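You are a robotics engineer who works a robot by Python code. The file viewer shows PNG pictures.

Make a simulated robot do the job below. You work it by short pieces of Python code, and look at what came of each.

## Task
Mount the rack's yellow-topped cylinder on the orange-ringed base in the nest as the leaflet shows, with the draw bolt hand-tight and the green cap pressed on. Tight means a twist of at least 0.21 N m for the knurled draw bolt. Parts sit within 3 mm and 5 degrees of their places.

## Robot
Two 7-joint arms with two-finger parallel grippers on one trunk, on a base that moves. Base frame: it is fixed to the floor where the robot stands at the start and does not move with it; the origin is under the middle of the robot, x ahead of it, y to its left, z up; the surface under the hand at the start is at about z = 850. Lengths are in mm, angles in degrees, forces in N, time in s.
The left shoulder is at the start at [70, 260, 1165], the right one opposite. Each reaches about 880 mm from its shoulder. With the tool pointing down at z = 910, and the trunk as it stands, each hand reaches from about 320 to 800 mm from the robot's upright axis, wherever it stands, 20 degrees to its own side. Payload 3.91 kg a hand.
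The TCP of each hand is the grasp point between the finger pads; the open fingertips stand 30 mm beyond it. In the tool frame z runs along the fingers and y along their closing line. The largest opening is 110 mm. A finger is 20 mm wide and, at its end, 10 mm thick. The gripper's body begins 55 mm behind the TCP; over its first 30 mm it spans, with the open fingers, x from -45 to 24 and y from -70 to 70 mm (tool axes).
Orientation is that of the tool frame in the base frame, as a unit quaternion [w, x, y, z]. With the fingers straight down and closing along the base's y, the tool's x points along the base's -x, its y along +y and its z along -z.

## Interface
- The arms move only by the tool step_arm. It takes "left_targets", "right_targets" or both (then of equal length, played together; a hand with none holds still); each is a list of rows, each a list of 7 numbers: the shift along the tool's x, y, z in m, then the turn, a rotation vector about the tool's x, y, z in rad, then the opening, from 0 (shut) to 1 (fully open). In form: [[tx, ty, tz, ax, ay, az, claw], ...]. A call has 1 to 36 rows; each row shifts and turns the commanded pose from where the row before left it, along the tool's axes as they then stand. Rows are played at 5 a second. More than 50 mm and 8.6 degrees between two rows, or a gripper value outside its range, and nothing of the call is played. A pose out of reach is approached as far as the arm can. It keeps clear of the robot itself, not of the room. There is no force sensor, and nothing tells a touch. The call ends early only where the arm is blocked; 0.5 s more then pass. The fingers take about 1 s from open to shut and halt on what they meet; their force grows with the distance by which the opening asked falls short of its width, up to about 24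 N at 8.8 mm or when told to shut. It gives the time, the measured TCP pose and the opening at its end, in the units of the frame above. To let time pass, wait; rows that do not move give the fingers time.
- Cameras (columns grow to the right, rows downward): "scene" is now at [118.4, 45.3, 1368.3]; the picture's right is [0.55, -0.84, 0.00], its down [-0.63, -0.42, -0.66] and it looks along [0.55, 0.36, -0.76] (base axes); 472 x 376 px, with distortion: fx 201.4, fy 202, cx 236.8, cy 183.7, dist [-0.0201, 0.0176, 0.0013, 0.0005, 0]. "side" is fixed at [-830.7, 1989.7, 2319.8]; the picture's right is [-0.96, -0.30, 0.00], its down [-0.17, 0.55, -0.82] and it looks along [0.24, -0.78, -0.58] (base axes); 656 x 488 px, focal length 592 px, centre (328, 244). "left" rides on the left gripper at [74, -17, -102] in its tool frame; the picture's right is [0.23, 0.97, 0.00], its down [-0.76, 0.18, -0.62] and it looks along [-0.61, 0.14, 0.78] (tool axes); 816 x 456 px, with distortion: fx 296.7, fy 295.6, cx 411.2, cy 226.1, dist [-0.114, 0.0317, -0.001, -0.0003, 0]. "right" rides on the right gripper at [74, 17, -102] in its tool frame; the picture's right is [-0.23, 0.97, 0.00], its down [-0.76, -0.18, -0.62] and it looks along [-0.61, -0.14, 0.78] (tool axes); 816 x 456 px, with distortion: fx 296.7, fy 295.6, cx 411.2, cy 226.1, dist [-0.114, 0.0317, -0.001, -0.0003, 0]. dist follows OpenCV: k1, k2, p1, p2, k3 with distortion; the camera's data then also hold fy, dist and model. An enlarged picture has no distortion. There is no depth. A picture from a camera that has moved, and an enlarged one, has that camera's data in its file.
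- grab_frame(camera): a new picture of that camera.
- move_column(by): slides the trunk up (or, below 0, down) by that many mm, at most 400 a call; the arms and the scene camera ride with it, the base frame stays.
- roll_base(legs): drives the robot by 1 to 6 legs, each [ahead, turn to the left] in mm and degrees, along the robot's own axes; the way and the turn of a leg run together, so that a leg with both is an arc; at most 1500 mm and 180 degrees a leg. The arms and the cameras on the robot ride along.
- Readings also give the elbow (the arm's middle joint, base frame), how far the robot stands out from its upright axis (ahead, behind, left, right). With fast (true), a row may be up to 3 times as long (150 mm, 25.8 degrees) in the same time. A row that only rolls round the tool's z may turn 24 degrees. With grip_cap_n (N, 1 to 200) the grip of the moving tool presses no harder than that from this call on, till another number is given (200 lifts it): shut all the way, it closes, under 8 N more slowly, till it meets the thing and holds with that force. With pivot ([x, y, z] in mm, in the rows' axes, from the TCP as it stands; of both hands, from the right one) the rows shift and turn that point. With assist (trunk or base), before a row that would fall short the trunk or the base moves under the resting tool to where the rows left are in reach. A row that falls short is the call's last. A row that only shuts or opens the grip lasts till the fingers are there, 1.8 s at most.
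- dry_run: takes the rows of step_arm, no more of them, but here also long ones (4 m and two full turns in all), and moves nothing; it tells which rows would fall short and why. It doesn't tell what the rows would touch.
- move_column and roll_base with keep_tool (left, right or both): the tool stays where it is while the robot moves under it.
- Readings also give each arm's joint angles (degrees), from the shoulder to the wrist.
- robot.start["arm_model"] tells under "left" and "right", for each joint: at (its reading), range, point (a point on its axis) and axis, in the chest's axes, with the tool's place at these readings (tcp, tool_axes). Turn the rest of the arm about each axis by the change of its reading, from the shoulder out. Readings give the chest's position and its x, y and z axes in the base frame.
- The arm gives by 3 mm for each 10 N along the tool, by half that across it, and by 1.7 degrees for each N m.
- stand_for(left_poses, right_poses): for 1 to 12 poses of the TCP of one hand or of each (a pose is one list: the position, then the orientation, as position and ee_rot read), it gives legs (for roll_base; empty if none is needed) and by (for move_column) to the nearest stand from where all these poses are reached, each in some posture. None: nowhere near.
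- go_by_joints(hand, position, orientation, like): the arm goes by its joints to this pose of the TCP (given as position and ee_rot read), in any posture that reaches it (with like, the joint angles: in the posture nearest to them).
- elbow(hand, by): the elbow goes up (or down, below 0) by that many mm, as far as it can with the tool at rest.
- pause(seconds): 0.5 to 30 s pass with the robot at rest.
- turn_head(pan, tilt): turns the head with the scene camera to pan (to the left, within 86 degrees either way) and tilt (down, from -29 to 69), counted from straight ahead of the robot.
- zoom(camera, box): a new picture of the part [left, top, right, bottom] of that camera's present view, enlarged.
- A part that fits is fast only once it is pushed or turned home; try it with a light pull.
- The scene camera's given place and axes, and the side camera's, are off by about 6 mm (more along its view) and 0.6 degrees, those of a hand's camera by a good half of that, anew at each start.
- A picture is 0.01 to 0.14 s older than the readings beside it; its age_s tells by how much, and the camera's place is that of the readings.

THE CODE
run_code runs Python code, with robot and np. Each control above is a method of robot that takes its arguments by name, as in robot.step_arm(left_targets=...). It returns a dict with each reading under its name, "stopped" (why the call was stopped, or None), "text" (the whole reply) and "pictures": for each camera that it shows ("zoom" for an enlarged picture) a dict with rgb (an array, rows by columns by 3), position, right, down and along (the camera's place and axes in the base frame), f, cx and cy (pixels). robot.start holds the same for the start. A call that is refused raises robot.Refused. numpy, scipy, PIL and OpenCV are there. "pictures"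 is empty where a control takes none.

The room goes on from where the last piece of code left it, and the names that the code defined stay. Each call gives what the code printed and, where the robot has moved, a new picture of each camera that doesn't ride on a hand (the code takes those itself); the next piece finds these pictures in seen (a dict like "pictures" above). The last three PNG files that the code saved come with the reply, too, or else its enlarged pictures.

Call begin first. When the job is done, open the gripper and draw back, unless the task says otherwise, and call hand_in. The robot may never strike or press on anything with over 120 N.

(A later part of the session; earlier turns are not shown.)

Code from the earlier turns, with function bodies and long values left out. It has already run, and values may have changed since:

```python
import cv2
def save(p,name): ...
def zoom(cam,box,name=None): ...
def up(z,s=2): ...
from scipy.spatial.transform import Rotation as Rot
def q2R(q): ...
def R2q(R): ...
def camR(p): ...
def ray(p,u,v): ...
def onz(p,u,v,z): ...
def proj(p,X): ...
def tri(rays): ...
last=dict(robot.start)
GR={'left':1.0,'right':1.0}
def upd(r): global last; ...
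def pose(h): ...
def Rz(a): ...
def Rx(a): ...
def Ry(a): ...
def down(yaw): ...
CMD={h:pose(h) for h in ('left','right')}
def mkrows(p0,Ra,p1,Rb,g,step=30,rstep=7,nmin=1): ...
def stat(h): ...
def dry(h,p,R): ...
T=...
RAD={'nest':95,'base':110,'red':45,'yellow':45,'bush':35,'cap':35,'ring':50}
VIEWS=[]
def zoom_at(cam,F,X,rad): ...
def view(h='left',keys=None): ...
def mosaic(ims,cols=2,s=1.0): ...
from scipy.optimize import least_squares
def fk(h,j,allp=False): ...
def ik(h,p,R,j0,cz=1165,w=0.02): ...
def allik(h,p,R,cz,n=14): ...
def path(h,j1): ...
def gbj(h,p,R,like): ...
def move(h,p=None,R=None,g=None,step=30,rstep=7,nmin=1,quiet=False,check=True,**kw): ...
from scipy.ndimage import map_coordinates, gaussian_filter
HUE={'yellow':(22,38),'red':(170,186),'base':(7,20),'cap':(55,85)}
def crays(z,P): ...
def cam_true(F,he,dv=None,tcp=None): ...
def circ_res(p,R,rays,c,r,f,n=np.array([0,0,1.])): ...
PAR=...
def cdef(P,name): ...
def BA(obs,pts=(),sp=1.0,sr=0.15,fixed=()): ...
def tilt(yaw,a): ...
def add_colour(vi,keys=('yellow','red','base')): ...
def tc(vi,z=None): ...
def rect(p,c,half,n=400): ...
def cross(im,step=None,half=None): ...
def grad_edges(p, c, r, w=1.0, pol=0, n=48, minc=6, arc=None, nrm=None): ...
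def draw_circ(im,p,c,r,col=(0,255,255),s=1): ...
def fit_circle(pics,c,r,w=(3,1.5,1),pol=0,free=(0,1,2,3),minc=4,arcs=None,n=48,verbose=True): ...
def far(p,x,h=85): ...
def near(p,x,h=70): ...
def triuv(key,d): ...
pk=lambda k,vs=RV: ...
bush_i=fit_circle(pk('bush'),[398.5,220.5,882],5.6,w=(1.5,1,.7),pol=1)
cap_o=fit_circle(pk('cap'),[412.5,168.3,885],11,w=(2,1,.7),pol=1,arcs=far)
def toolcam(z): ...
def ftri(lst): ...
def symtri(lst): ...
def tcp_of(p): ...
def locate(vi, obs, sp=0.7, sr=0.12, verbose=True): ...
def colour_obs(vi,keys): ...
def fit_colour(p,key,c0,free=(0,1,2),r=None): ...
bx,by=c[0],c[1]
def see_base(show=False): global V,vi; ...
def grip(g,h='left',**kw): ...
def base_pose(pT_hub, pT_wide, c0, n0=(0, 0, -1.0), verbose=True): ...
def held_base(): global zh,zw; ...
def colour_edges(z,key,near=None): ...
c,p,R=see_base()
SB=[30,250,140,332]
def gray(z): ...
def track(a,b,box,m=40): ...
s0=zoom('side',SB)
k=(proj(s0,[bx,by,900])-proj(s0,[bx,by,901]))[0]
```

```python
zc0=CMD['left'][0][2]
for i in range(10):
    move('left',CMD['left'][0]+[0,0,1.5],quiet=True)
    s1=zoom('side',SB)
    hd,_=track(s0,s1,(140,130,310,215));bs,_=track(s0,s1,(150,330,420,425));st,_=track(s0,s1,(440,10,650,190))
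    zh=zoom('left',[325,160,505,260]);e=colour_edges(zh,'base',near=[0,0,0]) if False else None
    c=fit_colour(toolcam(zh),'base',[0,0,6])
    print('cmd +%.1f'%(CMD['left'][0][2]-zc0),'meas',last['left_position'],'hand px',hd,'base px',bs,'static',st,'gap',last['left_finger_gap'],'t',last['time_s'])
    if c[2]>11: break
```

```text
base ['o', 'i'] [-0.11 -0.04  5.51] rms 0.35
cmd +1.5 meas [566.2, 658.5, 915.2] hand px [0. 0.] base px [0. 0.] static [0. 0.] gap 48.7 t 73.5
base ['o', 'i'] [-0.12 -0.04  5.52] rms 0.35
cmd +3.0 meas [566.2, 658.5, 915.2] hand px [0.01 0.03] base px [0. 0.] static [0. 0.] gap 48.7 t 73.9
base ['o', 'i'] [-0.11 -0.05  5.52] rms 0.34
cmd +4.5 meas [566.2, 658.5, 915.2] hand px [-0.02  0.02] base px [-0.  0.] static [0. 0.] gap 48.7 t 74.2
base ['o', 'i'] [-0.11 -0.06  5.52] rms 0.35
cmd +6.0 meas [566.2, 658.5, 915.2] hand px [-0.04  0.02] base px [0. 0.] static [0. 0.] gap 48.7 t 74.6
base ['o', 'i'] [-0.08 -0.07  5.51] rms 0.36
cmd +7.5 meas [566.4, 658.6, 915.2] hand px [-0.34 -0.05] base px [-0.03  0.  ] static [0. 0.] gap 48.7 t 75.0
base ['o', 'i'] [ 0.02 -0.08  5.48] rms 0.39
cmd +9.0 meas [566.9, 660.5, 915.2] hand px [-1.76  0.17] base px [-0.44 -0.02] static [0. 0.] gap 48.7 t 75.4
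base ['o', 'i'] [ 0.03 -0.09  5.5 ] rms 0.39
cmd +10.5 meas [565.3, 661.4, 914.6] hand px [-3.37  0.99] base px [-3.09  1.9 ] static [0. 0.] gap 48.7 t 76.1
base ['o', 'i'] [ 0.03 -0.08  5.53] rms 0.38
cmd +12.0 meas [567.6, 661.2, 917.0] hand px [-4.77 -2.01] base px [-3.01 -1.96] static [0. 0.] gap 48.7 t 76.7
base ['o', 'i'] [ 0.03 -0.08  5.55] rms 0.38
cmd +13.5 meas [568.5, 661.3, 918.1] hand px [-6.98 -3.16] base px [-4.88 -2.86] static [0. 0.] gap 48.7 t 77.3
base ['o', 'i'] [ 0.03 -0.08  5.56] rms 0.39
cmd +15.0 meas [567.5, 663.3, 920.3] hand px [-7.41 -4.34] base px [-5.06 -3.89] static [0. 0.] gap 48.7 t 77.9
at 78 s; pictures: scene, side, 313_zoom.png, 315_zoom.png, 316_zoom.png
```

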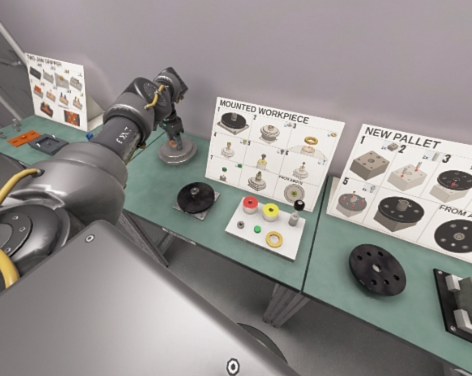

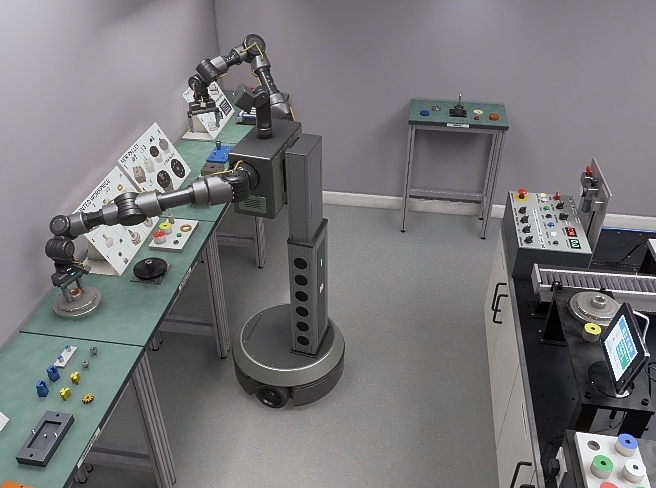

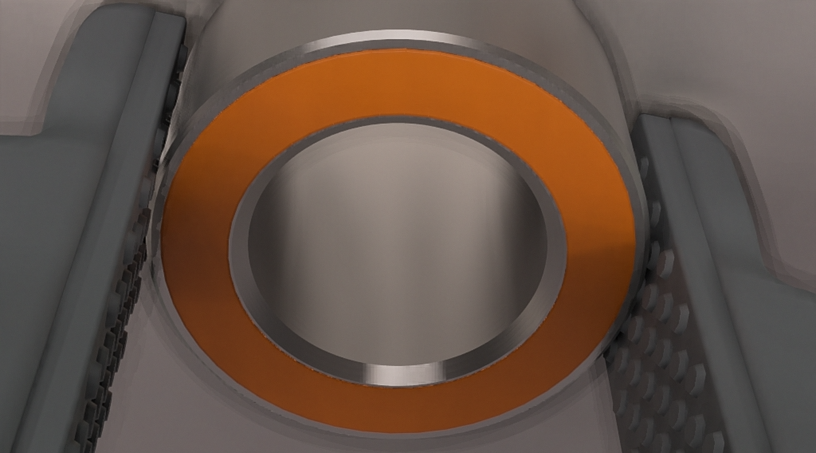

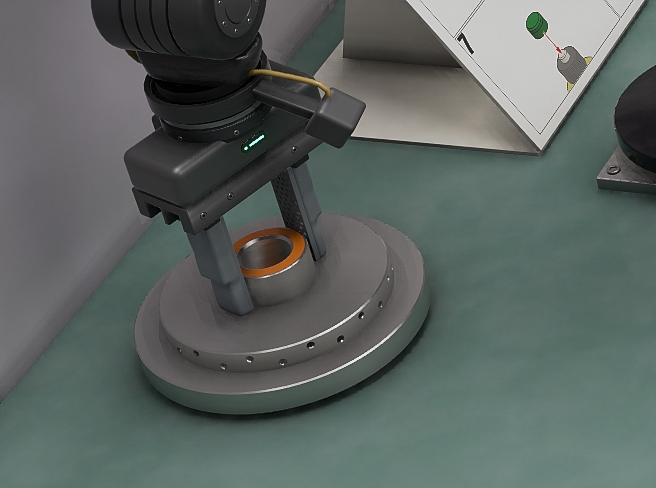

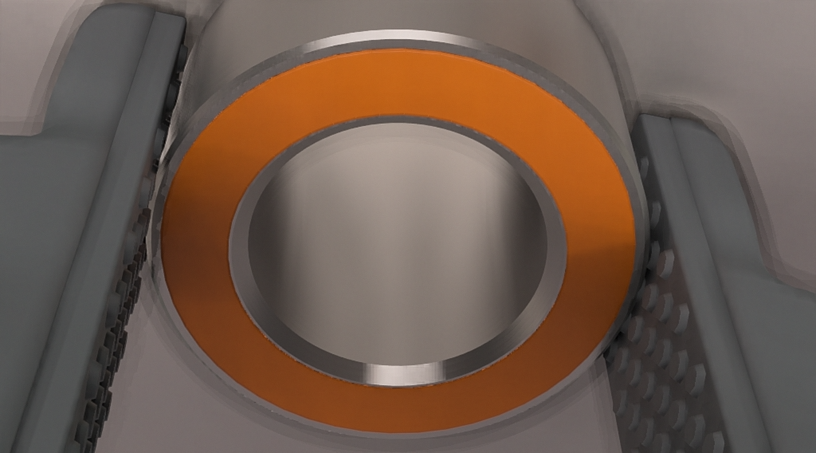

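```python
def glide(h,p,v=3.0,R=None,ramp=4,quiet=True,check=True):
    p0,Ra=CMD[h];p=np.array(p,float);R=Ra if R is None else R;d=np.linalg.norm(p-p0)
    rv=Rot.from_matrix(Ra.T@R).as_rotvec()
    for n in range(1,37):
        w=np.minimum(1,np.minimum(np.arange(1,n+1),np.arange(n,0,-1))/ramp)
        if w.sum()*v>=d and w.sum()*6>=np.degrees(np.linalg.norm(rv)): break
    else: raise ValueError('too long')
    w=w/w.sum();rows=[];Rc=Ra
    for a in w:
        rows.append([float(x) for x in (*(Rc.T@(p-p0)*a/1000),*(rv*a),GR[h])]);Rc=Rc@Rot.from_rotvec(rv*a).as_matrix()
    if check and d>8:
        dd=robot.dry_run(**{h+'_targets':rows})
        if 'every row is in reach' not in dd['text']: raise RuntimeError(dd['text'])
    r=upd(robot.step_arm(**{h+'_targets':rows}))
    if r.get('stopped') or 'short' in r['text']:
        print(r['text']); CMD[h]=pose(h); stat(h); raise RuntimeError('stopped/short')
    CMD[h]=(p,R)
    if not quiet: stat(h)
    return r
def carry(p,v):
    glide('left',p,v,quiet=False);c,n=held_base();print('   base bottom z ~',last['left_position'][2]-c[2]-59.2)
    assert c[2]<9,'slip'
    return c,n
carry(CMD['left'][0]+[0,0,5],1.5)
carry(CMD['left'][0]+[-40,-5,0],2.5)
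carry(CMD['left'][0]+[-80,-15,0],3)
save(robot.grab_frame(camera='left')['pictures']['left'],'a.png')
```

```text
left pos [566.3 659.4 934.2] meas-cmd [3.22 0.59 2.93] roterr [-0.09  0.24 -0.21] yaw -10.2 gap 48.7 j [  92.1   39.4 -141.3   21.5  -68.7   46.2   70.2] t 80.3
hub [-0.18 -0.02  5.95] axis [0.0071, 0.0003, -1.0] tilt deg [ 0.02 -0.41] (hub only [-0.07 -0.3 ] ) bottom [-0.61 -0.03 65.15] med 0.21 50
   base bottom z ~ 869.0480223522304
left pos [526.  654.5 932.9] meas-cmd [2.92 0.69 1.63] roterr [-0.09  0.24 -0.1 ] yaw -10.1 gap 48.7 j [  97.9   54.4 -121.7   47.   -74.3   20.4   74. ] t 84.4
hub [-0.16 -0.02  6.06] axis [0.0072, 0.0002, -1.0] tilt deg [ 0.01 -0.41] (hub only [-0.07 -0.3 ] ) bottom [-0.59 -0.03 65.26] med 0.17 47
   base bottom z ~ 867.6361921795922
left pos [444.9 640.4 932.1] meas-cmd [1.82 1.59 0.83] roterr [-0.09  0.24 -0.1 ] yaw -10.1 gap 48.7 j [ 102.5   71.5 -115.9   76.   -77.5    7.2   84.2] t 90.8
hub [-0.17 -0.02  6.24] axis [0.0072, 0.0002, -1.0] tilt deg [ 0.01 -0.41] (hub only [-0.05 -0.29] ) bottom [-0.6  -0.03 65.44] med 0.2 49
   base bottom z ~ 866.6557898307304
at 91 s; pictures: scene, side, a.png
```

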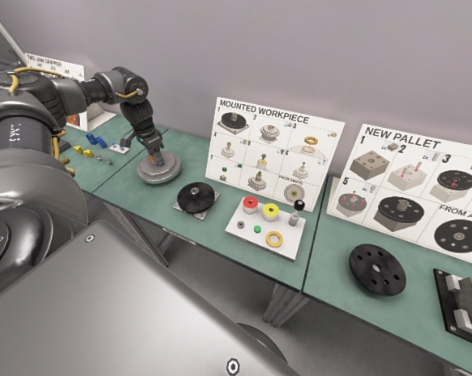

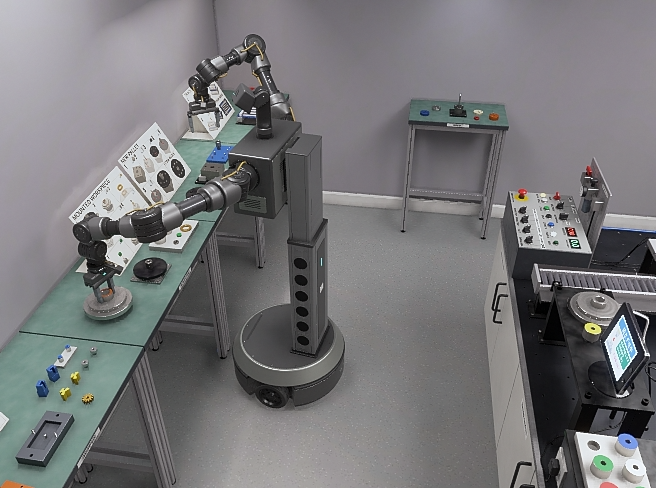

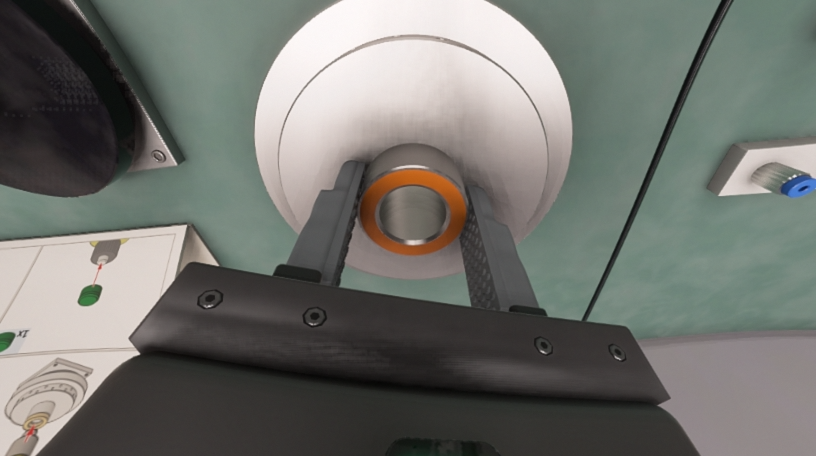

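```python
carry([412,615,931.3],3)
carry([406,612,991],2)
carry([405,512,991],3.5)
carry([405,411,991],3.5)
V=view(keys=['red','yellow','bush','cap','ring']);vi=len(VIEWS)-1
save(V['F'],'a.png');save(mosaic(list(V['Z'].values()),3,0.6),'b.png')
```

```text
left pos [415.  616.6 935.5] meas-cmd [3.  1.6 4.2] roterr [-0.09  0.24 -0.21] yaw -10.2 gap 48.7 j [ 103.7   76.9 -113.8   88.5  -79.8    3.4   91.1] t 94.6
hub [-0.17 -0.02  6.35] axis [0.0073, 0.0001, -1.0] tilt deg [ 0.   -0.42] (hub only [-0.05 -0.3 ] ) bottom [-0.6  -0.03 65.55] med 0.19 50
   base bottom z ~ 869.9468935463684
left pos [408.5 615.7 991.2] meas-cmd [2.5 3.7 0.2] roterr [-0.09  0.24 -0.1 ] yaw -10.1 gap 48.7 j [ 125.6   76.3 -131.2   92.   -83.5    7.8   93. ] t 102.6
hub [-0.17 -0.02  6.58] axis [0.0072, 0.0008, -1.0] tilt deg [ 0.05 -0.41] (hub only [-0.05 -0.3 ] ) bottom [-0.6  -0.07 65.78] med 0.17 48
   base bottom z ~ 925.4175119407489
left pos [409.  515.1 991. ] meas-cmd [4.  3.1 0. ] roterr [-0.09  0.24 -0.1 ] yaw -10.1 gap 48.7 j [ 121.7   72.5 -126.4  111.   -81.4    6.6  115.9] t 109.3
hub [-0.16 -0.02  6.75] axis [0.0072, 0.001, -1.0] tilt deg [ 0.06 -0.41] (hub only [-0.07 -0.32] ) bottom [-0.58 -0.08 65.95] med 0.21 52
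   base bottom z ~ 925.0520956966546
left pos [407.  415.3 992.5] meas-cmd [2.  4.3 1.5] roterr [-0.09  0.24 -0.1 ] yaw -10.1 gap 48.7 j [ 117.9   62.5 -123.5  124.5  -76.2    5.9  138.8] t 115.9
hub [-0.18 -0.    6.97] axis [0.007, 0.001, -1.0] tilt deg [ 0.06 -0.4 ] (hub only [-0.04 -0.33] ) bottom [-0.59 -0.07 66.17] med 0.24 63
   base bottom z ~ 926.3331952547054
at 116 s; pictures: scene, side, a.png, b.png
```

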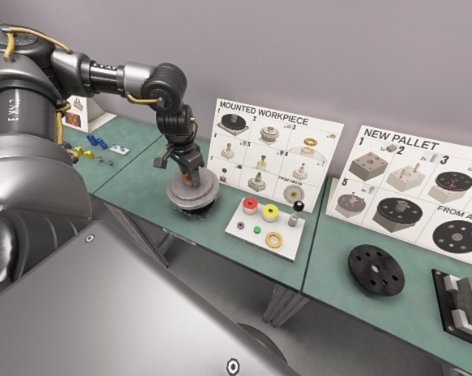

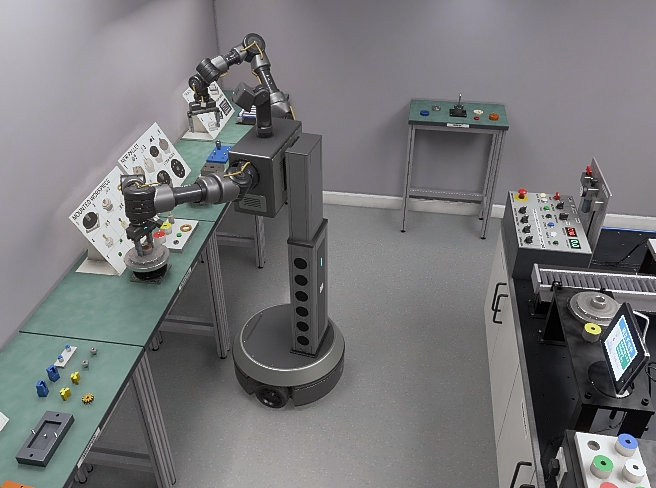

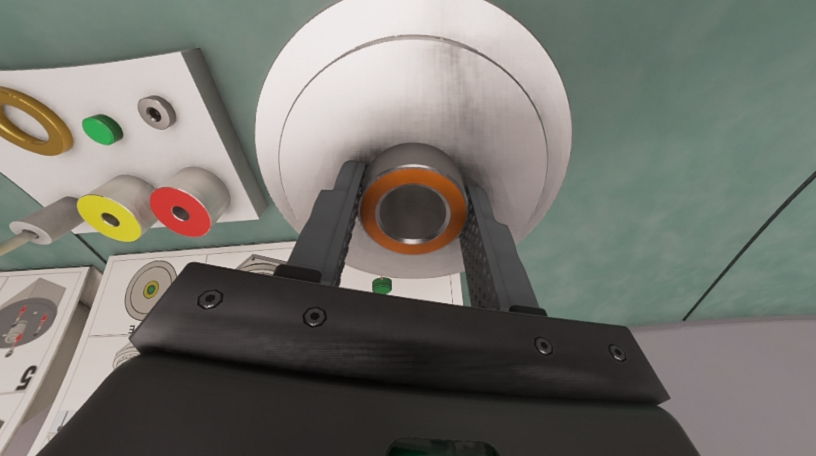

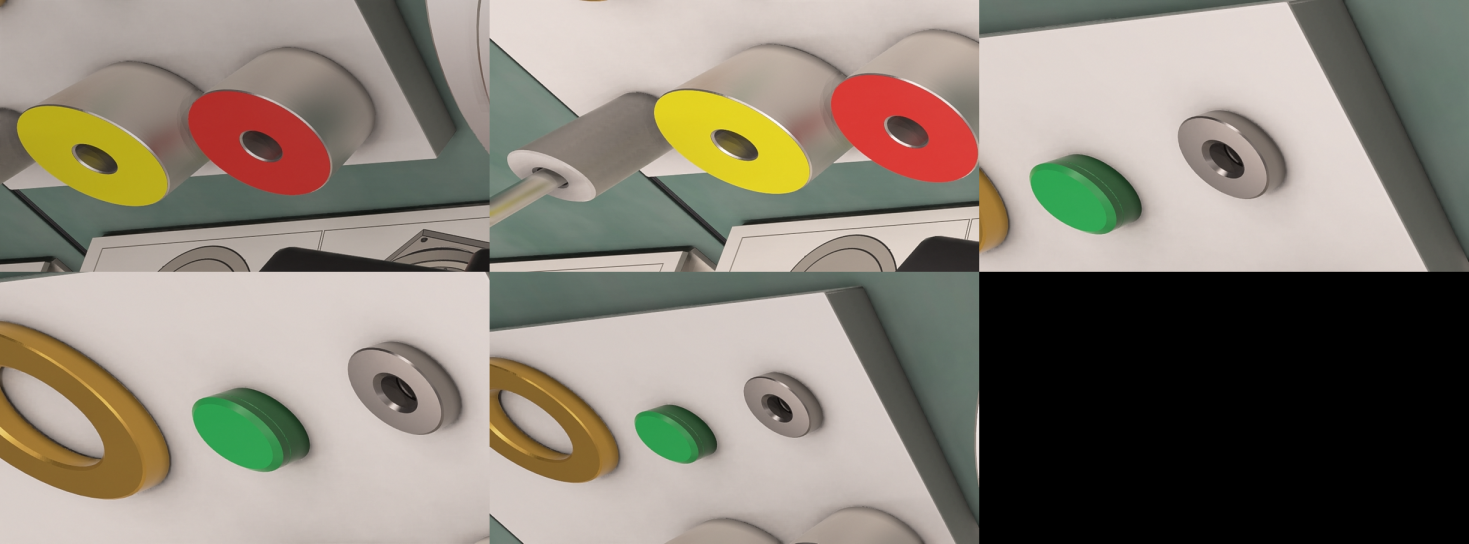

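```python
NEST=np.array([406.85,411.65,914.54])
def rack_locate(vi,keys=('red','yellow','cap','bush')):
    ob=colour_obs(vi,[k for k in keys if k in('red','yellow')]);locate(vi,ob,verbose=False)
    if 'cap' in keys:
        p=tc(vi,'cap');ob.append((p,grad_edges(p,cap_o[:3],cap_o[3],w=1.5,pol=1,arc=far(p,cap_o)),cap_o[:3],cap_o[3]))
    if 'bush' in keys:
        p=tc(vi,'bush');ob.append((p,grad_edges(p,bush_i[:3],bush_i[3],w=1.0,pol=1),bush_i[:3],bush_i[3]))
    return locate(vi,ob)
def base_now(newview=True):
    global V,vi
    if newview: V=view(keys=['red','yellow','bush','cap']);vi=len(VIEWS)-1
    p,R=rack_locate(vi);c,n=held_base();top=p+R@c;ax=R@n;bot=top-ax*59.2
    print('   bottom',bot,'off pin',bot-NEST,'top off',(top-NEST)[:2],'tilt',np.degrees(ax[:2]),'meas',last['left_position'],'t',last['time_s']);return bot,top,ax
bot,top,ax=base_now(False)
glide('left',CMD['left'][0]+(NEST+[0,0,4]-bot),1.5)
bot,top,ax=base_now()
```

```text
dv [-0.88  0.85 -0.79  0.09 -0.03 -0.08] med res 0.17 TCP [406.91 414.8  992.3 ] tcp-cmd [1.91 3.8  1.3 ] rot-cmd [-0.08  0.27 -0.11]
hub [-0.18 -0.    6.97] axis [0.007, 0.0011, -1.0] tilt deg [ 0.06 -0.4 ] (hub only [-0.03 -0.32] ) bottom [-0.6  -0.07 66.17] med 0.2 62
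   bottom [407.16 414.53 926.13] off pin [ 0.31  2.88 11.59] top off [0.2 3.1] tilt [-0.11  0.21] meas [407.0, 415.3, 992.5] t 115.9
dv [-0.24  0.56 -0.02  0.   -0.    0.02] med res 0.17 TCP [406.93 410.56 986.26] tcp-cmd [2.24 2.44 2.85] rot-cmd [-0.07  0.32 -0.11]
hub [-0.17 -0.01  7.03] axis [0.0071, 0.001, -1.0] tilt deg [ 0.06 -0.41] (hub only [-0.07 -0.32] ) bottom [-0.59 -0.07 66.23] med 0.2 57
   bottom [407.13 410.31 920.02] off pin [ 0.28 -1.34  5.48] top off [ 0.21 -1.14] tilt [-0.07  0.19] meas [407.0, 410.2, 984.9] t 118.4
at 118 s; pictures: scene, side, 362_zoom.png, 363_zoom.png, 364_zoom.png
```

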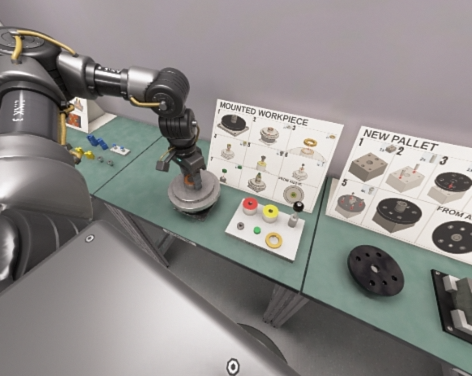

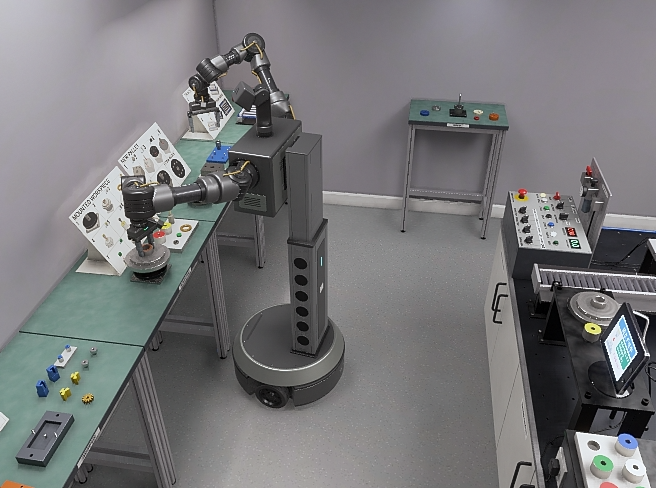

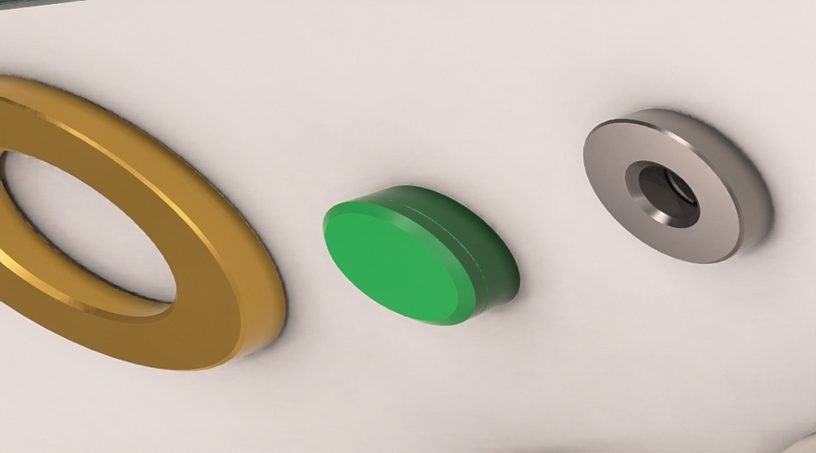

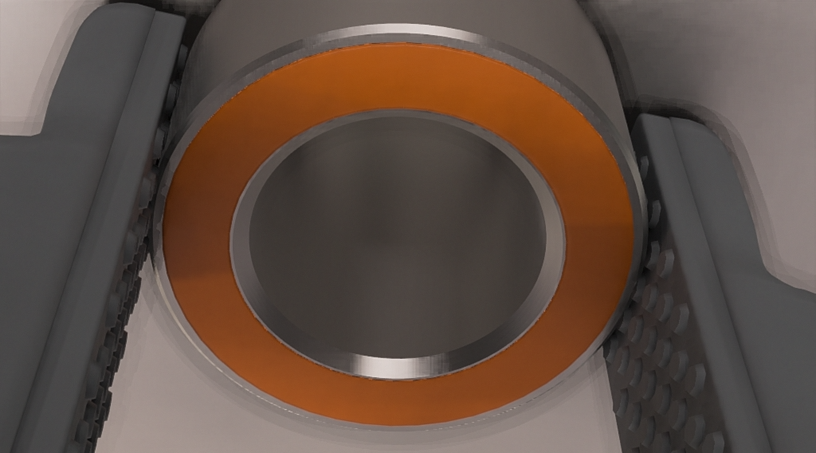

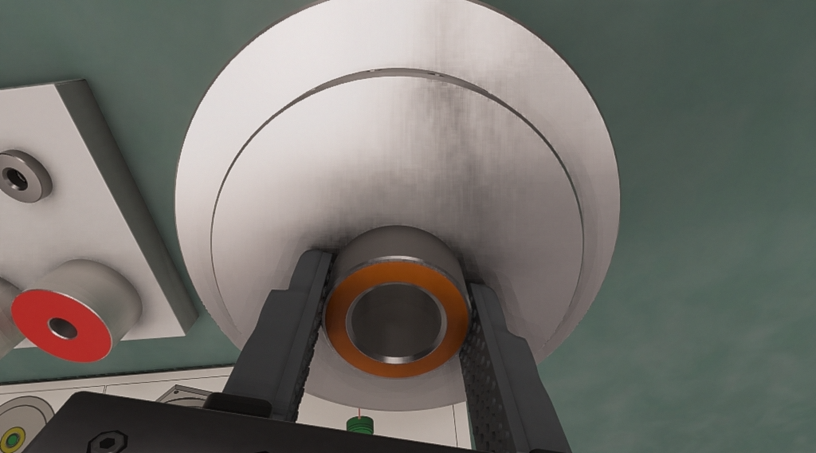

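```python
glide('left',CMD['left'][0]+[-0.2,0.9,-4],1.2)
bot,top,ax=base_now()
for dz in (-4,-5,-8):
    e=(NEST-bot)[:2]
    if np.linalg.norm(e)>1.6: print('off');break
    z0=bot[2]
    glide('left',CMD['left'][0]+[*(0.6*e),dz],1.2)
    bot,top,ax=base_now()
    if z0-bot[2]<-dz-2.5: print('held up');break
```

```text
dv [-1.19  0.34  0.1   0.09 -0.15  0.08] med res 0.17 TCP [405.82 411.75 982.16] tcp-cmd [1.34 2.74 2.75] rot-cmd [-0.1   0.26 -0.11]
hub [-0.17 -0.01  7.08] axis [0.0071, 0.0011, -1.0] tilt deg [ 0.07 -0.41] (hub only [-0.06 -0.32] ) bottom [-0.6  -0.08 66.28] med 0.2 58
   bottom [406.1  411.45 915.88] off pin [-0.75 -0.2   1.34] top off [-0.89  0.05] tilt [-0.13  0.24] meas [405.1, 411.9, 982.4] t 119.9
dv [-0.25  0.27 -0.11  0.05 -0.13  0.09] med res 0.19 TCP [407.36 411.99 977.04] tcp-cmd [2.42 2.86 1.63] rot-cmd [-0.1   0.28 -0.14]
hub [-0.18 -0.    7.13] axis [0.0068, 0.0009, -1.0] tilt deg [ 0.05 -0.39] (hub only [-0.06 -0.3 ] ) bottom [-0.59 -0.06 66.33] med 0.21 60
   bottom [407.6  411.71 910.71] off pin [ 0.75  0.06 -3.83] top off [0.65 0.29] tilt [-0.09  0.22] meas [407.0, 412.1, 976.7] t 121.5
dv [-0.49  0.93 -1.36  0.05 -0.03  0.03] med res 0.18 TCP [406.54 411.86 971.49] tcp-cmd [2.05 2.76 1.08] rot-cmd [-0.08  0.31 -0.07]
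hub [-0.18 -0.01  7.18] axis [0.0068, 0.001, -1.0] tilt deg [ 0.06 -0.39] (hub only [-0.04 -0.3 ] ) bottom [-0.58 -0.07 66.38] med 0.21 58
   bottom [406.75 411.6  905.1 ] off pin [-0.1  -0.05 -9.44] top off [-0.17  0.16] tilt [-0.07  0.21] meas [406.7, 412.1, 972.9] t 123.5
dv [-0.68 -0.23  0.38  0.04 -0.01  0.05] med res 0.19 TCP [406.54 411.41 964.47] tcp-cmd [1.99 2.28 2.06] rot-cmd [-0.11  0.22 -0.11]
hub [-0.18 -0.01  7.25] axis [0.007, 0.0007, -1.0] tilt deg [ 0.04 -0.4 ] (hub only [-0.05 -0.32] ) bottom [-0.59 -0.05 66.45] med 0.2 61
   bottom [406.86 411.13 898.02] off pin [  0.01  -0.52 -16.52] top off [-0.16 -0.3 ] tilt [-0.16  0.22] meas [406.8, 411.4, 964.2] t 125.8
at 126 s; pictures: scene, side, 396_zoom.png, 397_zoom.png, 398_zoom.png
```

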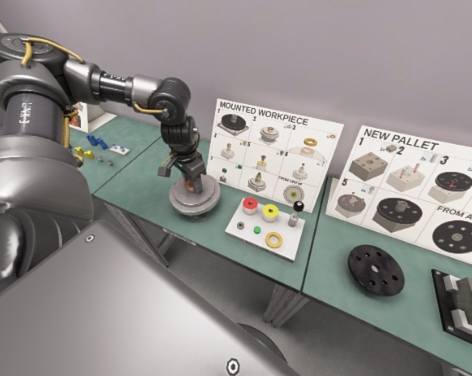

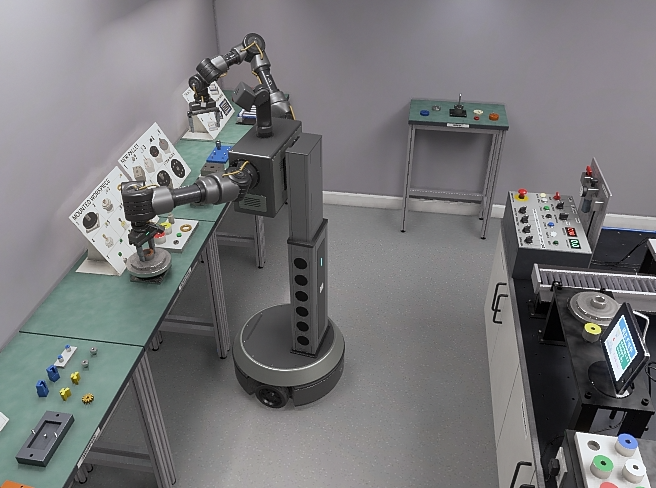

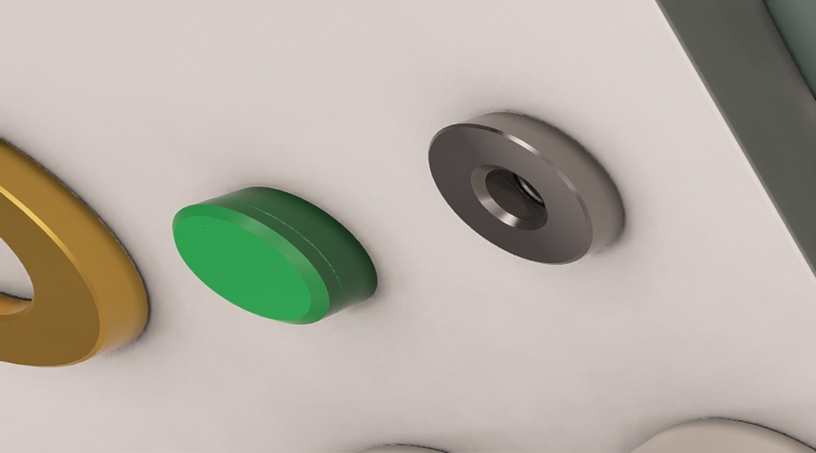

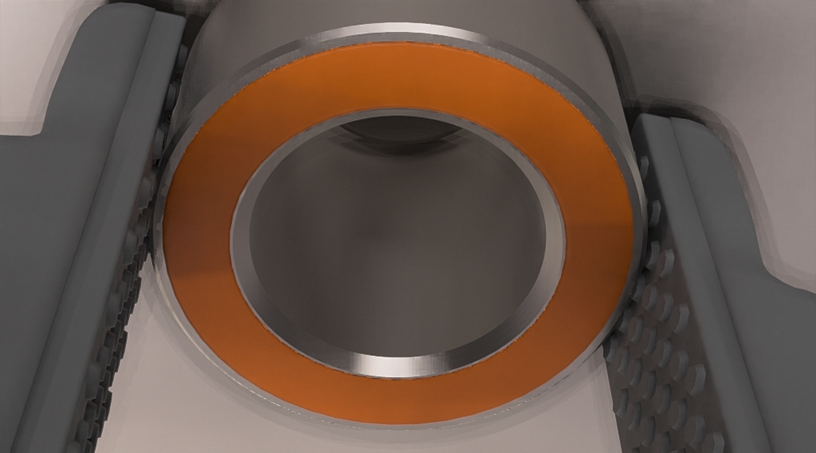

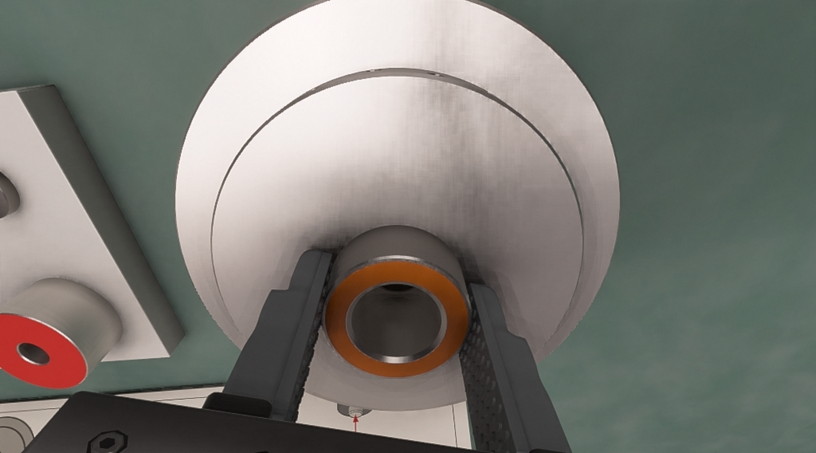

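```python
for dz in (-11,-4,-3,-3):
    z0=bot[2]
    glide('left',CMD['left'][0]+[0,0,dz],1.2)
    bot,top,ax=base_now()
    if z0-bot[2]<0.8: print('seated?');break
save(up(zoom('side',[100,215,210,297]),1.3),'a.png')
```

```text
dv [-0.16  0.45 -0.17 -0.04 -0.18  0.03] med res 0.22 TCP [406.77 412.07 953.4 ] tcp-cmd [2.22 2.94 1.99] rot-cmd [-0.08  0.22 -0.12]
hub [-0.18 -0.01  7.32] axis [0.0067, 0.0005, -1.0] tilt deg [ 0.03 -0.38] (hub only [-0.05 -0.33] ) bottom [-0.58 -0.04 66.52] med 0.21 60
   bottom [407.07 411.84 886.87] off pin [  0.22   0.19 -27.67] top off [0.06 0.37] tilt [-0.15  0.18] meas [407.4, 412.1, 953.1] t 128.6
dv [-0.96  0.5   0.29  0.09 -0.08  0.06] med res 0.21 TCP [406.74 412.23 950.26] tcp-cmd [2.19 3.1  2.85] rot-cmd [ 0.04  0.17 -0.08]
hub [-0.17 -0.01  7.37] axis [0.0073, 0.0005, -1.0] tilt deg [ 0.03 -0.42] (hub only [-0.07 -0.32] ) bottom [-0.61 -0.04 66.56] med 0.19 61
   bottom [407.13 412.14 883.69] off pin [  0.28   0.49 -30.85] top off [0.03 0.54] tilt [-0.24  0.06] meas [408.1, 412.3, 949.0] t 130.2
dv [-0.63 -0.33 -1.31  0.13 -0.02 -0.05] med res 0.23 TCP [405.8  412.44 950.56] tcp-cmd [1.25 3.31 6.16] rot-cmd [ 0.1   0.15 -0.11]
hub [-0.17 -0.    7.39] axis [0.0073, 0.0008, -1.0] tilt deg [ 0.04 -0.42] (hub only [-0.05 -0.33] ) bottom [-0.6  -0.05 66.59] med 0.24 59
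   bottom [406.22 412.41 883.98] off pin [ -0.63   0.76 -30.56] top off [-0.9   0.77] tilt [-0.26  0.01] meas [407.5, 412.9, 950.4] t 131.5
seated?
at 132 s; pictures: scene, side, a.png
```

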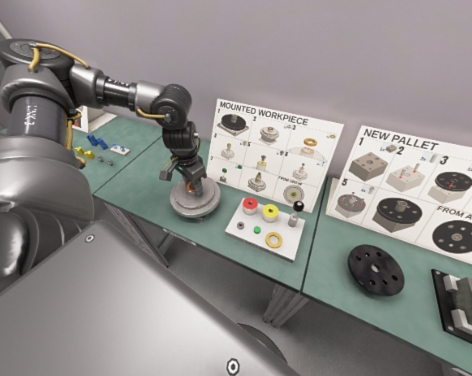

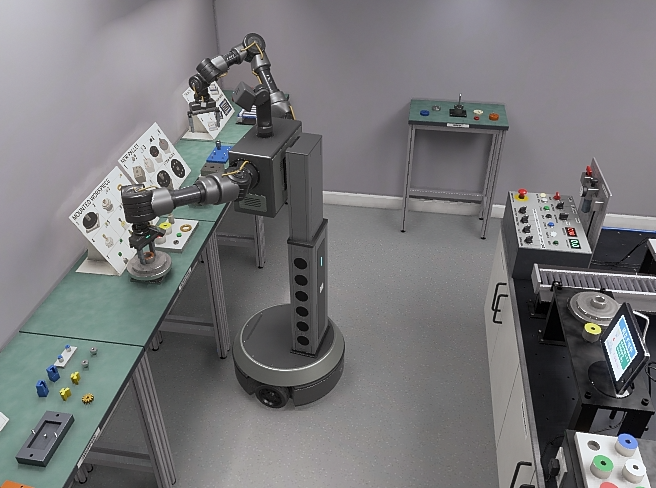

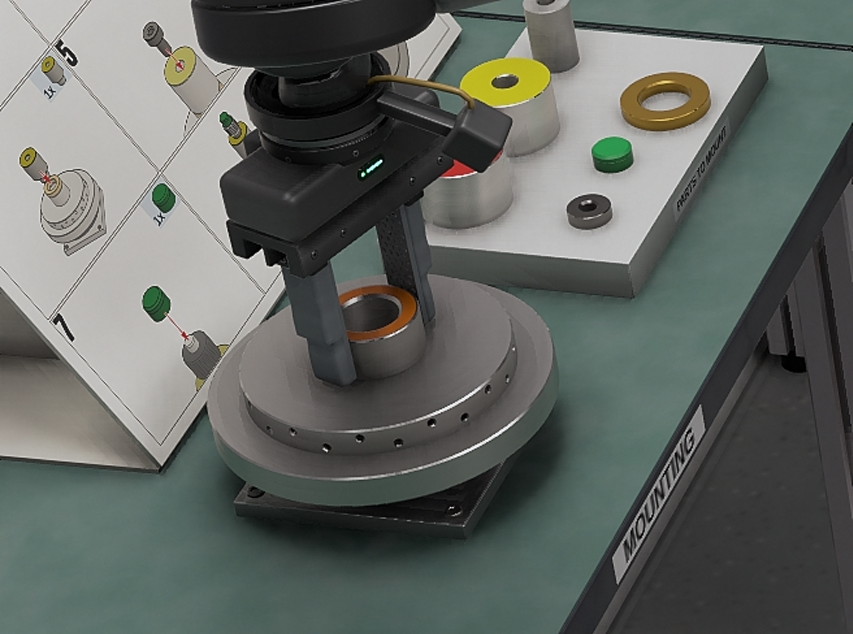

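```python
grip(0.65);upd(robot.pause(seconds=1));stat('left')
glide('left',CMD['left'][0]+[0,0,45],4,quiet=False)
T['base']=np.array([406.9,411.7,942.8]);RAD['base']=42
def see_hub():
    global V,vi
    V=view(keys=['base','red','yellow','bush','cap']);vi=len(VIEWS)-1
    rack_locate(vi);c=fit_colour(tc(vi,'base'),'base',T['base']);return c
c1=see_hub();a=V
move('left',[425,415,1030],tilt(-10,-18));c2=see_hub() if all(k in view(keys=['red','yellow','bush','cap'])['Z'] for k in ['red','yellow','bush','cap']) else None
save(mosaic([a['F'],a['Z']['base'],V['F'],V['Z']['base']]),'a.png')
```

```text
gap 72.0
left pos [405.4 410.4 948.2] meas-cmd [0.85 1.27 3.79] roterr [ 0.02  0.23 -0.21] yaw -10.2 gap 72.0 j [ 113.2   61.2 -127.2  123.2  -70.2    0.3  138.3] t 133.6
left pos [404.3 412.2 991.6] meas-cmd [-0.25  3.07  2.19] roterr [ 0.03  0.34 -0.21] yaw -10.2 gap 72.1 j [ 118.9   62.1 -124.6  124.6  -75.7    6.1  139.1] t 137.4
dv [ 0.19  0.75 -0.29  0.06 -0.07  0.07] med res 0.17 TCP [405.67 412.6  991.18] tcp-cmd [1.12 3.47 1.77] rot-cmd [ 0.06  0.19 -0.11]
base ['o', 'i'] [405.97 411.87 943.22] rms 0.31
left pos [ 428.  419. 1034.] meas-cmd [3. 4. 4.] roterr [-0.23 -0.08 -0.19] yaw -10.3 gap 72.1 j [ 124.1   46.7 -135.3  106.8  -79.7   28.4  128.8] t 138.4
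dv [ 0.01 -0.16 -0.79 -0.01 -0.01  0.06] med res 0.12 TCP [ 427.96  418.34 1032.75] tcp-cmd [2.96 3.34 2.75] rot-cmd [-0.19 -0.06 -0.12]
base ['o', 'i'] [406.13 411.85 943.36] rms 0.48
at 138 s; pictures: scene, side, a.png
```

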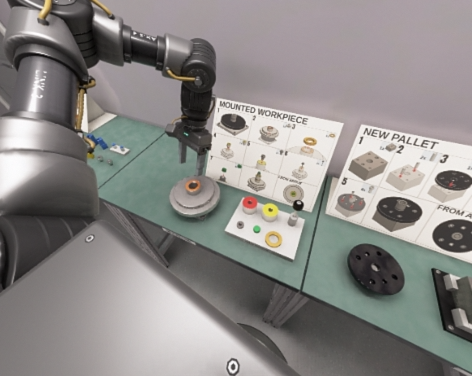

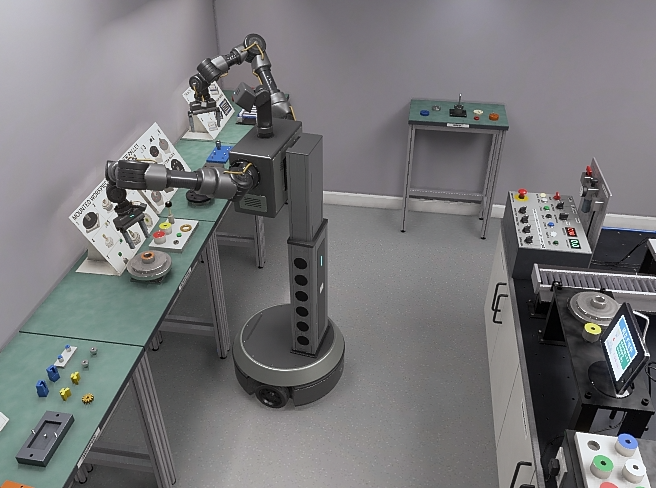

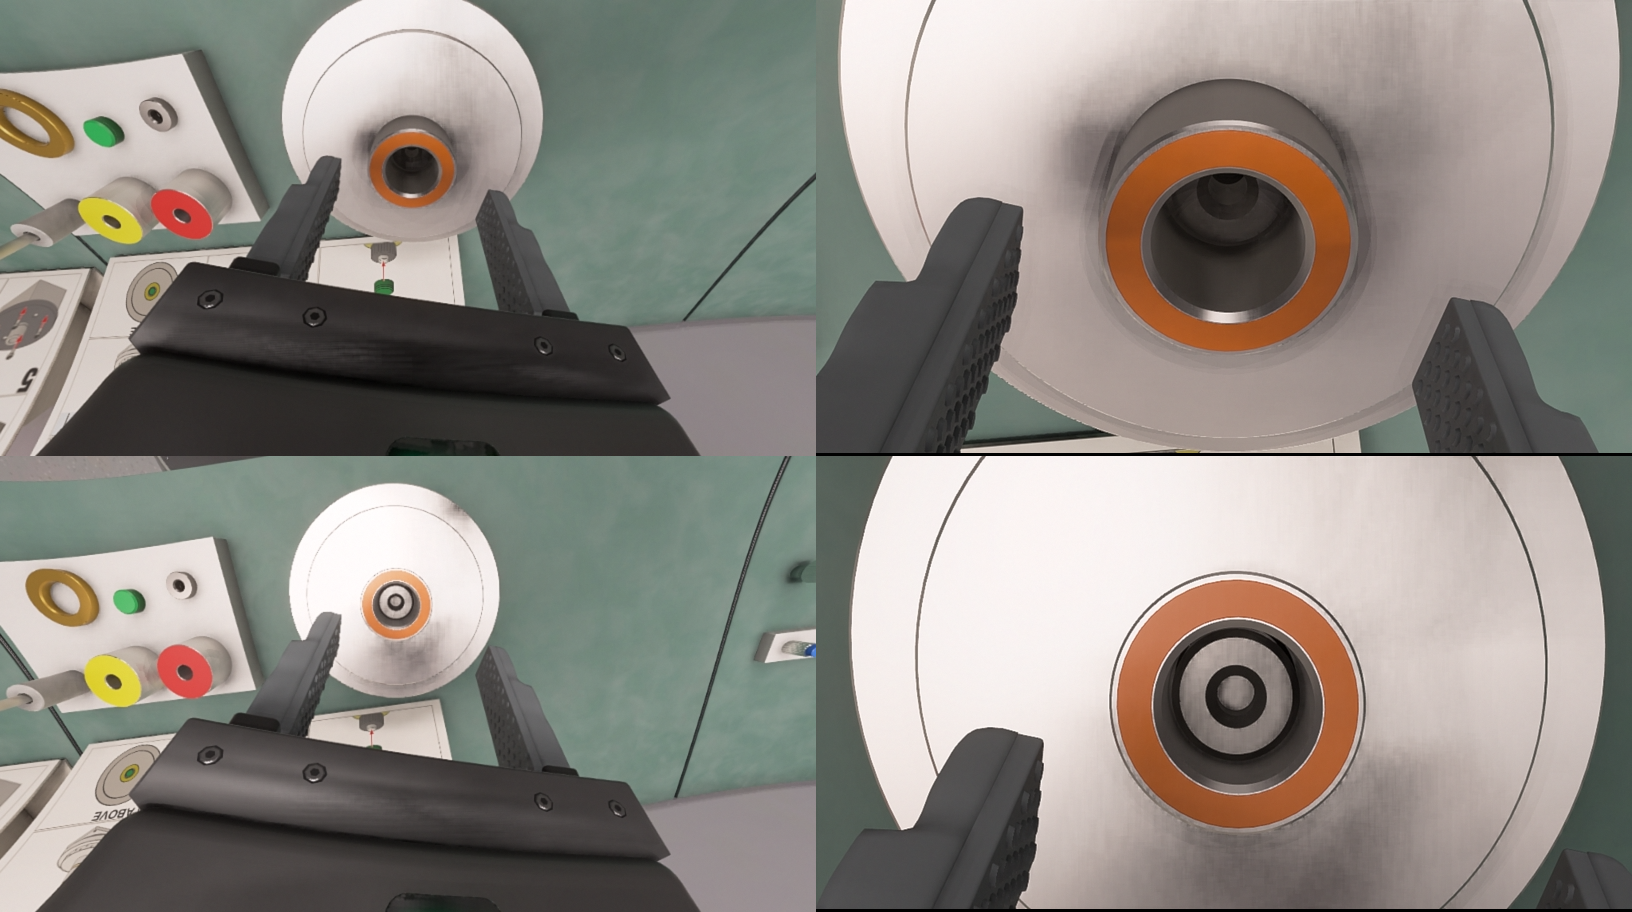

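```python
pinfit=fit_circle([tc(vi,'base')],NEST,6.72,w=(1,.6),pol=1,free=(0,1));print('pin',pinfit,'hub',c2)
HUB=np.array([406.05,411.85,943.3])
T['base']=HUB.copy()
CMD['left']=(CMD['left'][0]+[2,3,2],CMD['left'][1])
move('left',[411,300,1040],down(-40))
move('left',[411,112,1040],down(-40))
move('left',[411,112,960],down(-40),step=20)
T['ring']=np.array([411.2,110.2,882.4]);RAD['ring']=36
def look(keys):
    global V,vi
    V=view(keys=keys);vi=len(VIEWS)-1;return V
def fit_multi(p,c0,circs,w=(2,1,.6),free=(0,1,2),n0=(0,0,1.),verbose=True,n=48,minc=3):
    # circs: (dz along axis, r, pol, arcfunc or None); x = centre(3), tilt(2)
    x=np.r_[c0,0,0].astype(float);free=list(free);n0=np.array(n0,float)
    nv=lambda x:Rot.from_rotvec([x[3],x[4],0]).apply(n0)
    for ww in w:
        E=[]
        for dz,r,pol,arc in circs:
            cc=x[:3]+nv(x)*dz;a=None
            if arc is not None:
                B=Rot.align_vectors([nv(x)],[[0,0,1]])[0].as_matrix();d=B.T@(cc-p['position']);an=np.degrees(np.arctan2(d[1],d[0]))+arc[0];a=(an-arc[1],an+arc[1])
            E.append(grad_edges(p,cc,r,w=ww,pol=pol,nrm=nv(x),arc=a,n=n,minc=minc))
        def f(y):
            xx=x.copy();xx[free]=y
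            return np.concatenate([circ_res(np.array(p['position']),camR(p),crays(p,e),xx[:3]+nv(xx)*cc[0],cc[1],p['f'],nv(xx)) for cc,e in zip(circs,E) if len(e)])
        s=least_squares(f,x[free],loss='cauchy',f_scale=0.5);x[free]=s.x
    if verbose: print('fit',x[:3],'tilt',np.degrees(x[3:]),'n',[len(e) for e in E],'med',np.median(np.abs(s.fun)).round(2),'inl',(np.abs(s.fun)<1).mean().round(2))
    return x[:3],nv(x)
def overlay(p,c,circs,nv=(0,0,1.),im=None,col=(0,255,255)):
    im=p['rgb'].copy() if im is None else im;nv=np.array(nv,float);B=Rot.align_vectors([nv],[[0,0,1]])[0].as_matrix();th=np.linspace(0,2*np.pi,72)
    for cc in circs:
        for u,v in proj(p,c+nv*cc[0]+cc[1]*np.c_[np.cos(th),np.sin(th),0*th]@B.T):
            if abs(u)<1e4 and abs(v)<1e4: cv2.circle(im,(int(round(u*16)),int(round(v*16))),12,col,-1,cv2.LINE_AA,4)
    return im
RING=[(0,15.46,0,None),(0,24.52,0,None)]
def rel(c):
    p,R=tcp_of(tc(vi));print('TCP',p,'tcp-cmd',p-CMD['left'][0],'in tool',R.T@(c-p));return p,R
look(['ring','red','yellow','cap','bush'])
c,_=fit_multi(tc(vi,'ring'),T['ring'],RING);p,R=rel(c)
save(mosaic([V['F'],overlay(tc(vi,'ring'),c,RING)]),'a.png')
```

```text
circle [406.73 411.67 914.54   6.72] n 48 med 0.12 inl 1.0
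pin [406.73 411.67 914.54   6.72] hub [406.13 411.85 943.36]
left pos [ 411.4  299.6 1039.3] meas-cmd [ 0.4 -0.4 -0.7] roterr [ 0.07 -0.15 -0.39] yaw -40.4 gap 72.1 j [ 124.4   44.  -123.6  131.8  -67.8   12.3  132.7] t 139.9
left pos [ 409.7  111.2 1040.8] meas-cmd [-1.3 -0.8  0.8] roterr [-0.22  0.08 -0.24] yaw -40.2 gap 72.1 j [ 119.5   14.7 -113.4  125.6  -61.2   14.5  158.5] t 142.0
left pos [408.9 112.1 962. ] meas-cmd [-2.1  0.1  2. ] roterr [-0.07  0.15 -0.24] yaw -40.2 gap 72.1 j [ 109.7   12.5 -118.9  123.8  -59.4    3.2  156.9] t 143.3
fit [410.59 110.33 884.06] tilt [0. 0.] n [47, 47] med 0.14 inl 0.89
TCP [409.5  111.76 962.92] tcp-cmd [-1.5  -0.24  2.92] in tool [-1.72 -0.3  78.87]
at 143 s; pictures: scene, side, a.png
```

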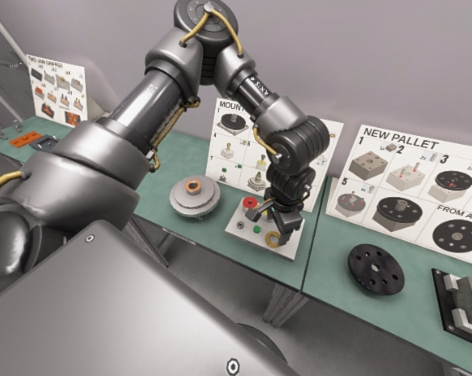

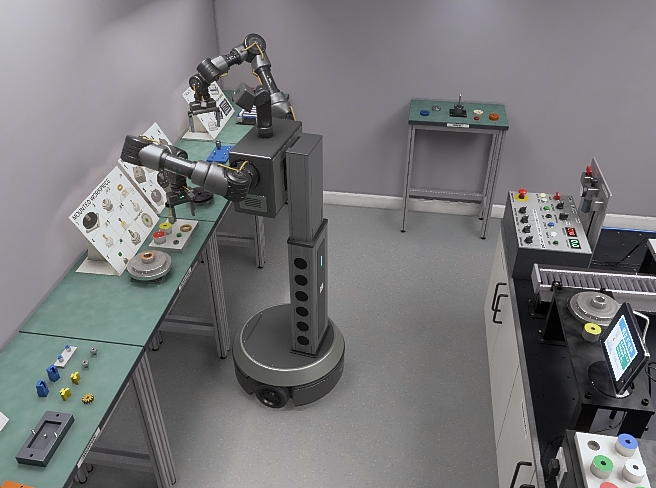

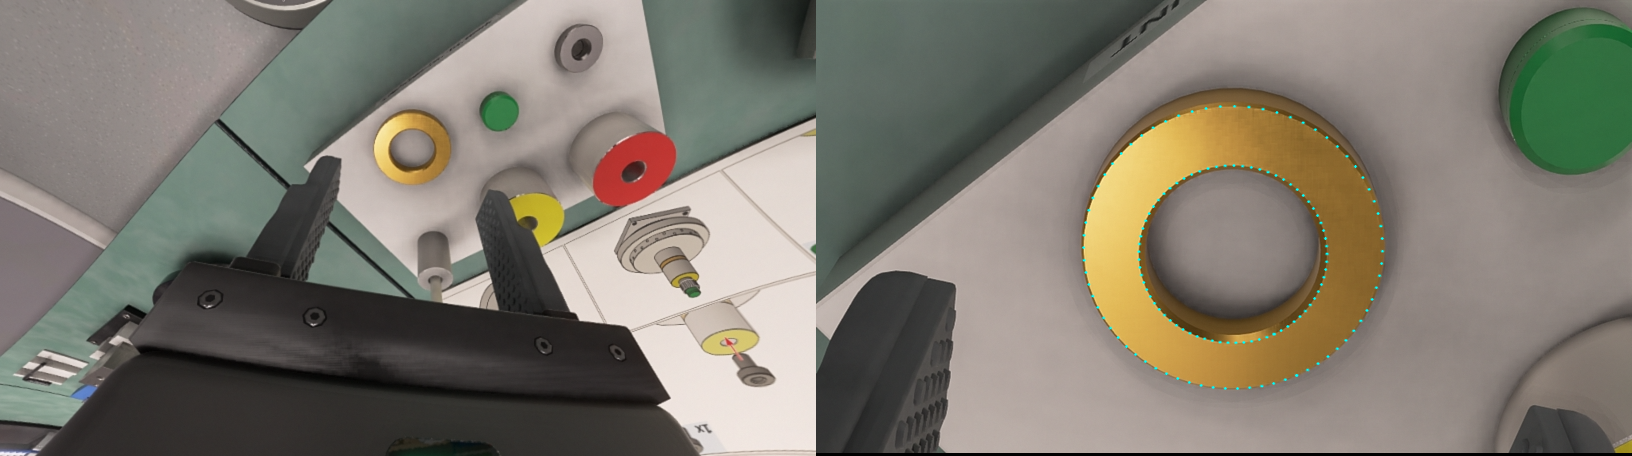

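```python
move('left',CMD['left'][0]+(c-p)+[0,0,40],g=0.57,step=15)
look(['ring']);c,_=fit_multi(tc(vi,'ring'),T['ring'],RING);p,R=rel(c)
assert np.linalg.norm((c-p)[:2])<4
glide('left',CMD['left'][0]+(c-p)+[0,0,24.5],3,quiet=False)
look(['ring']);c,_=fit_multi(tc(vi,'ring'),T['ring'],RING);p,R=rel(c)
save(mosaic([V['F'],overlay(tc(vi,'ring'),c,RING)]),'a.png')
save(up(zoom('scene',[235,170,320,260]),1.5),'b.png')
```

```text
left pos [410.  110.5 921.6] meas-cmd [-2.1  -0.07  0.47] roterr [-0.07  0.15 -0.24] yaw -40.2 gap 62.8 j [ 104.2   11.3 -121.   121.   -58.8   -1.7  155.1] t 144.5
fit [411.28 110.19 882.89] tilt [0. 0.] n [44, 44] med 0.1 inl 0.9
TCP [410.77 109.59 921.63] tcp-cmd [-1.33 -0.98  0.5 ] in tool [-0.01  0.9  38.74]
left pos [411.  110.8 906.2] meas-cmd [-1.61 -0.37 -0.69] roterr [-0.07  0.15 -0.24] yaw -40.2 gap 62.8 j [ 102.3   11.3 -121.8  119.9  -58.5   -3.4  153.9] t 146.3
fit [411.94 109.6  883.28] tilt [0. 0.] n [41, 41] med 0.1 inl 0.87
TCP [412.28 110.35 907.75] tcp-cmd [-0.33 -0.82  0.86] in tool [-0.2  -0.77 24.47]
at 146 s; pictures: scene, side, a.png, b.png
```

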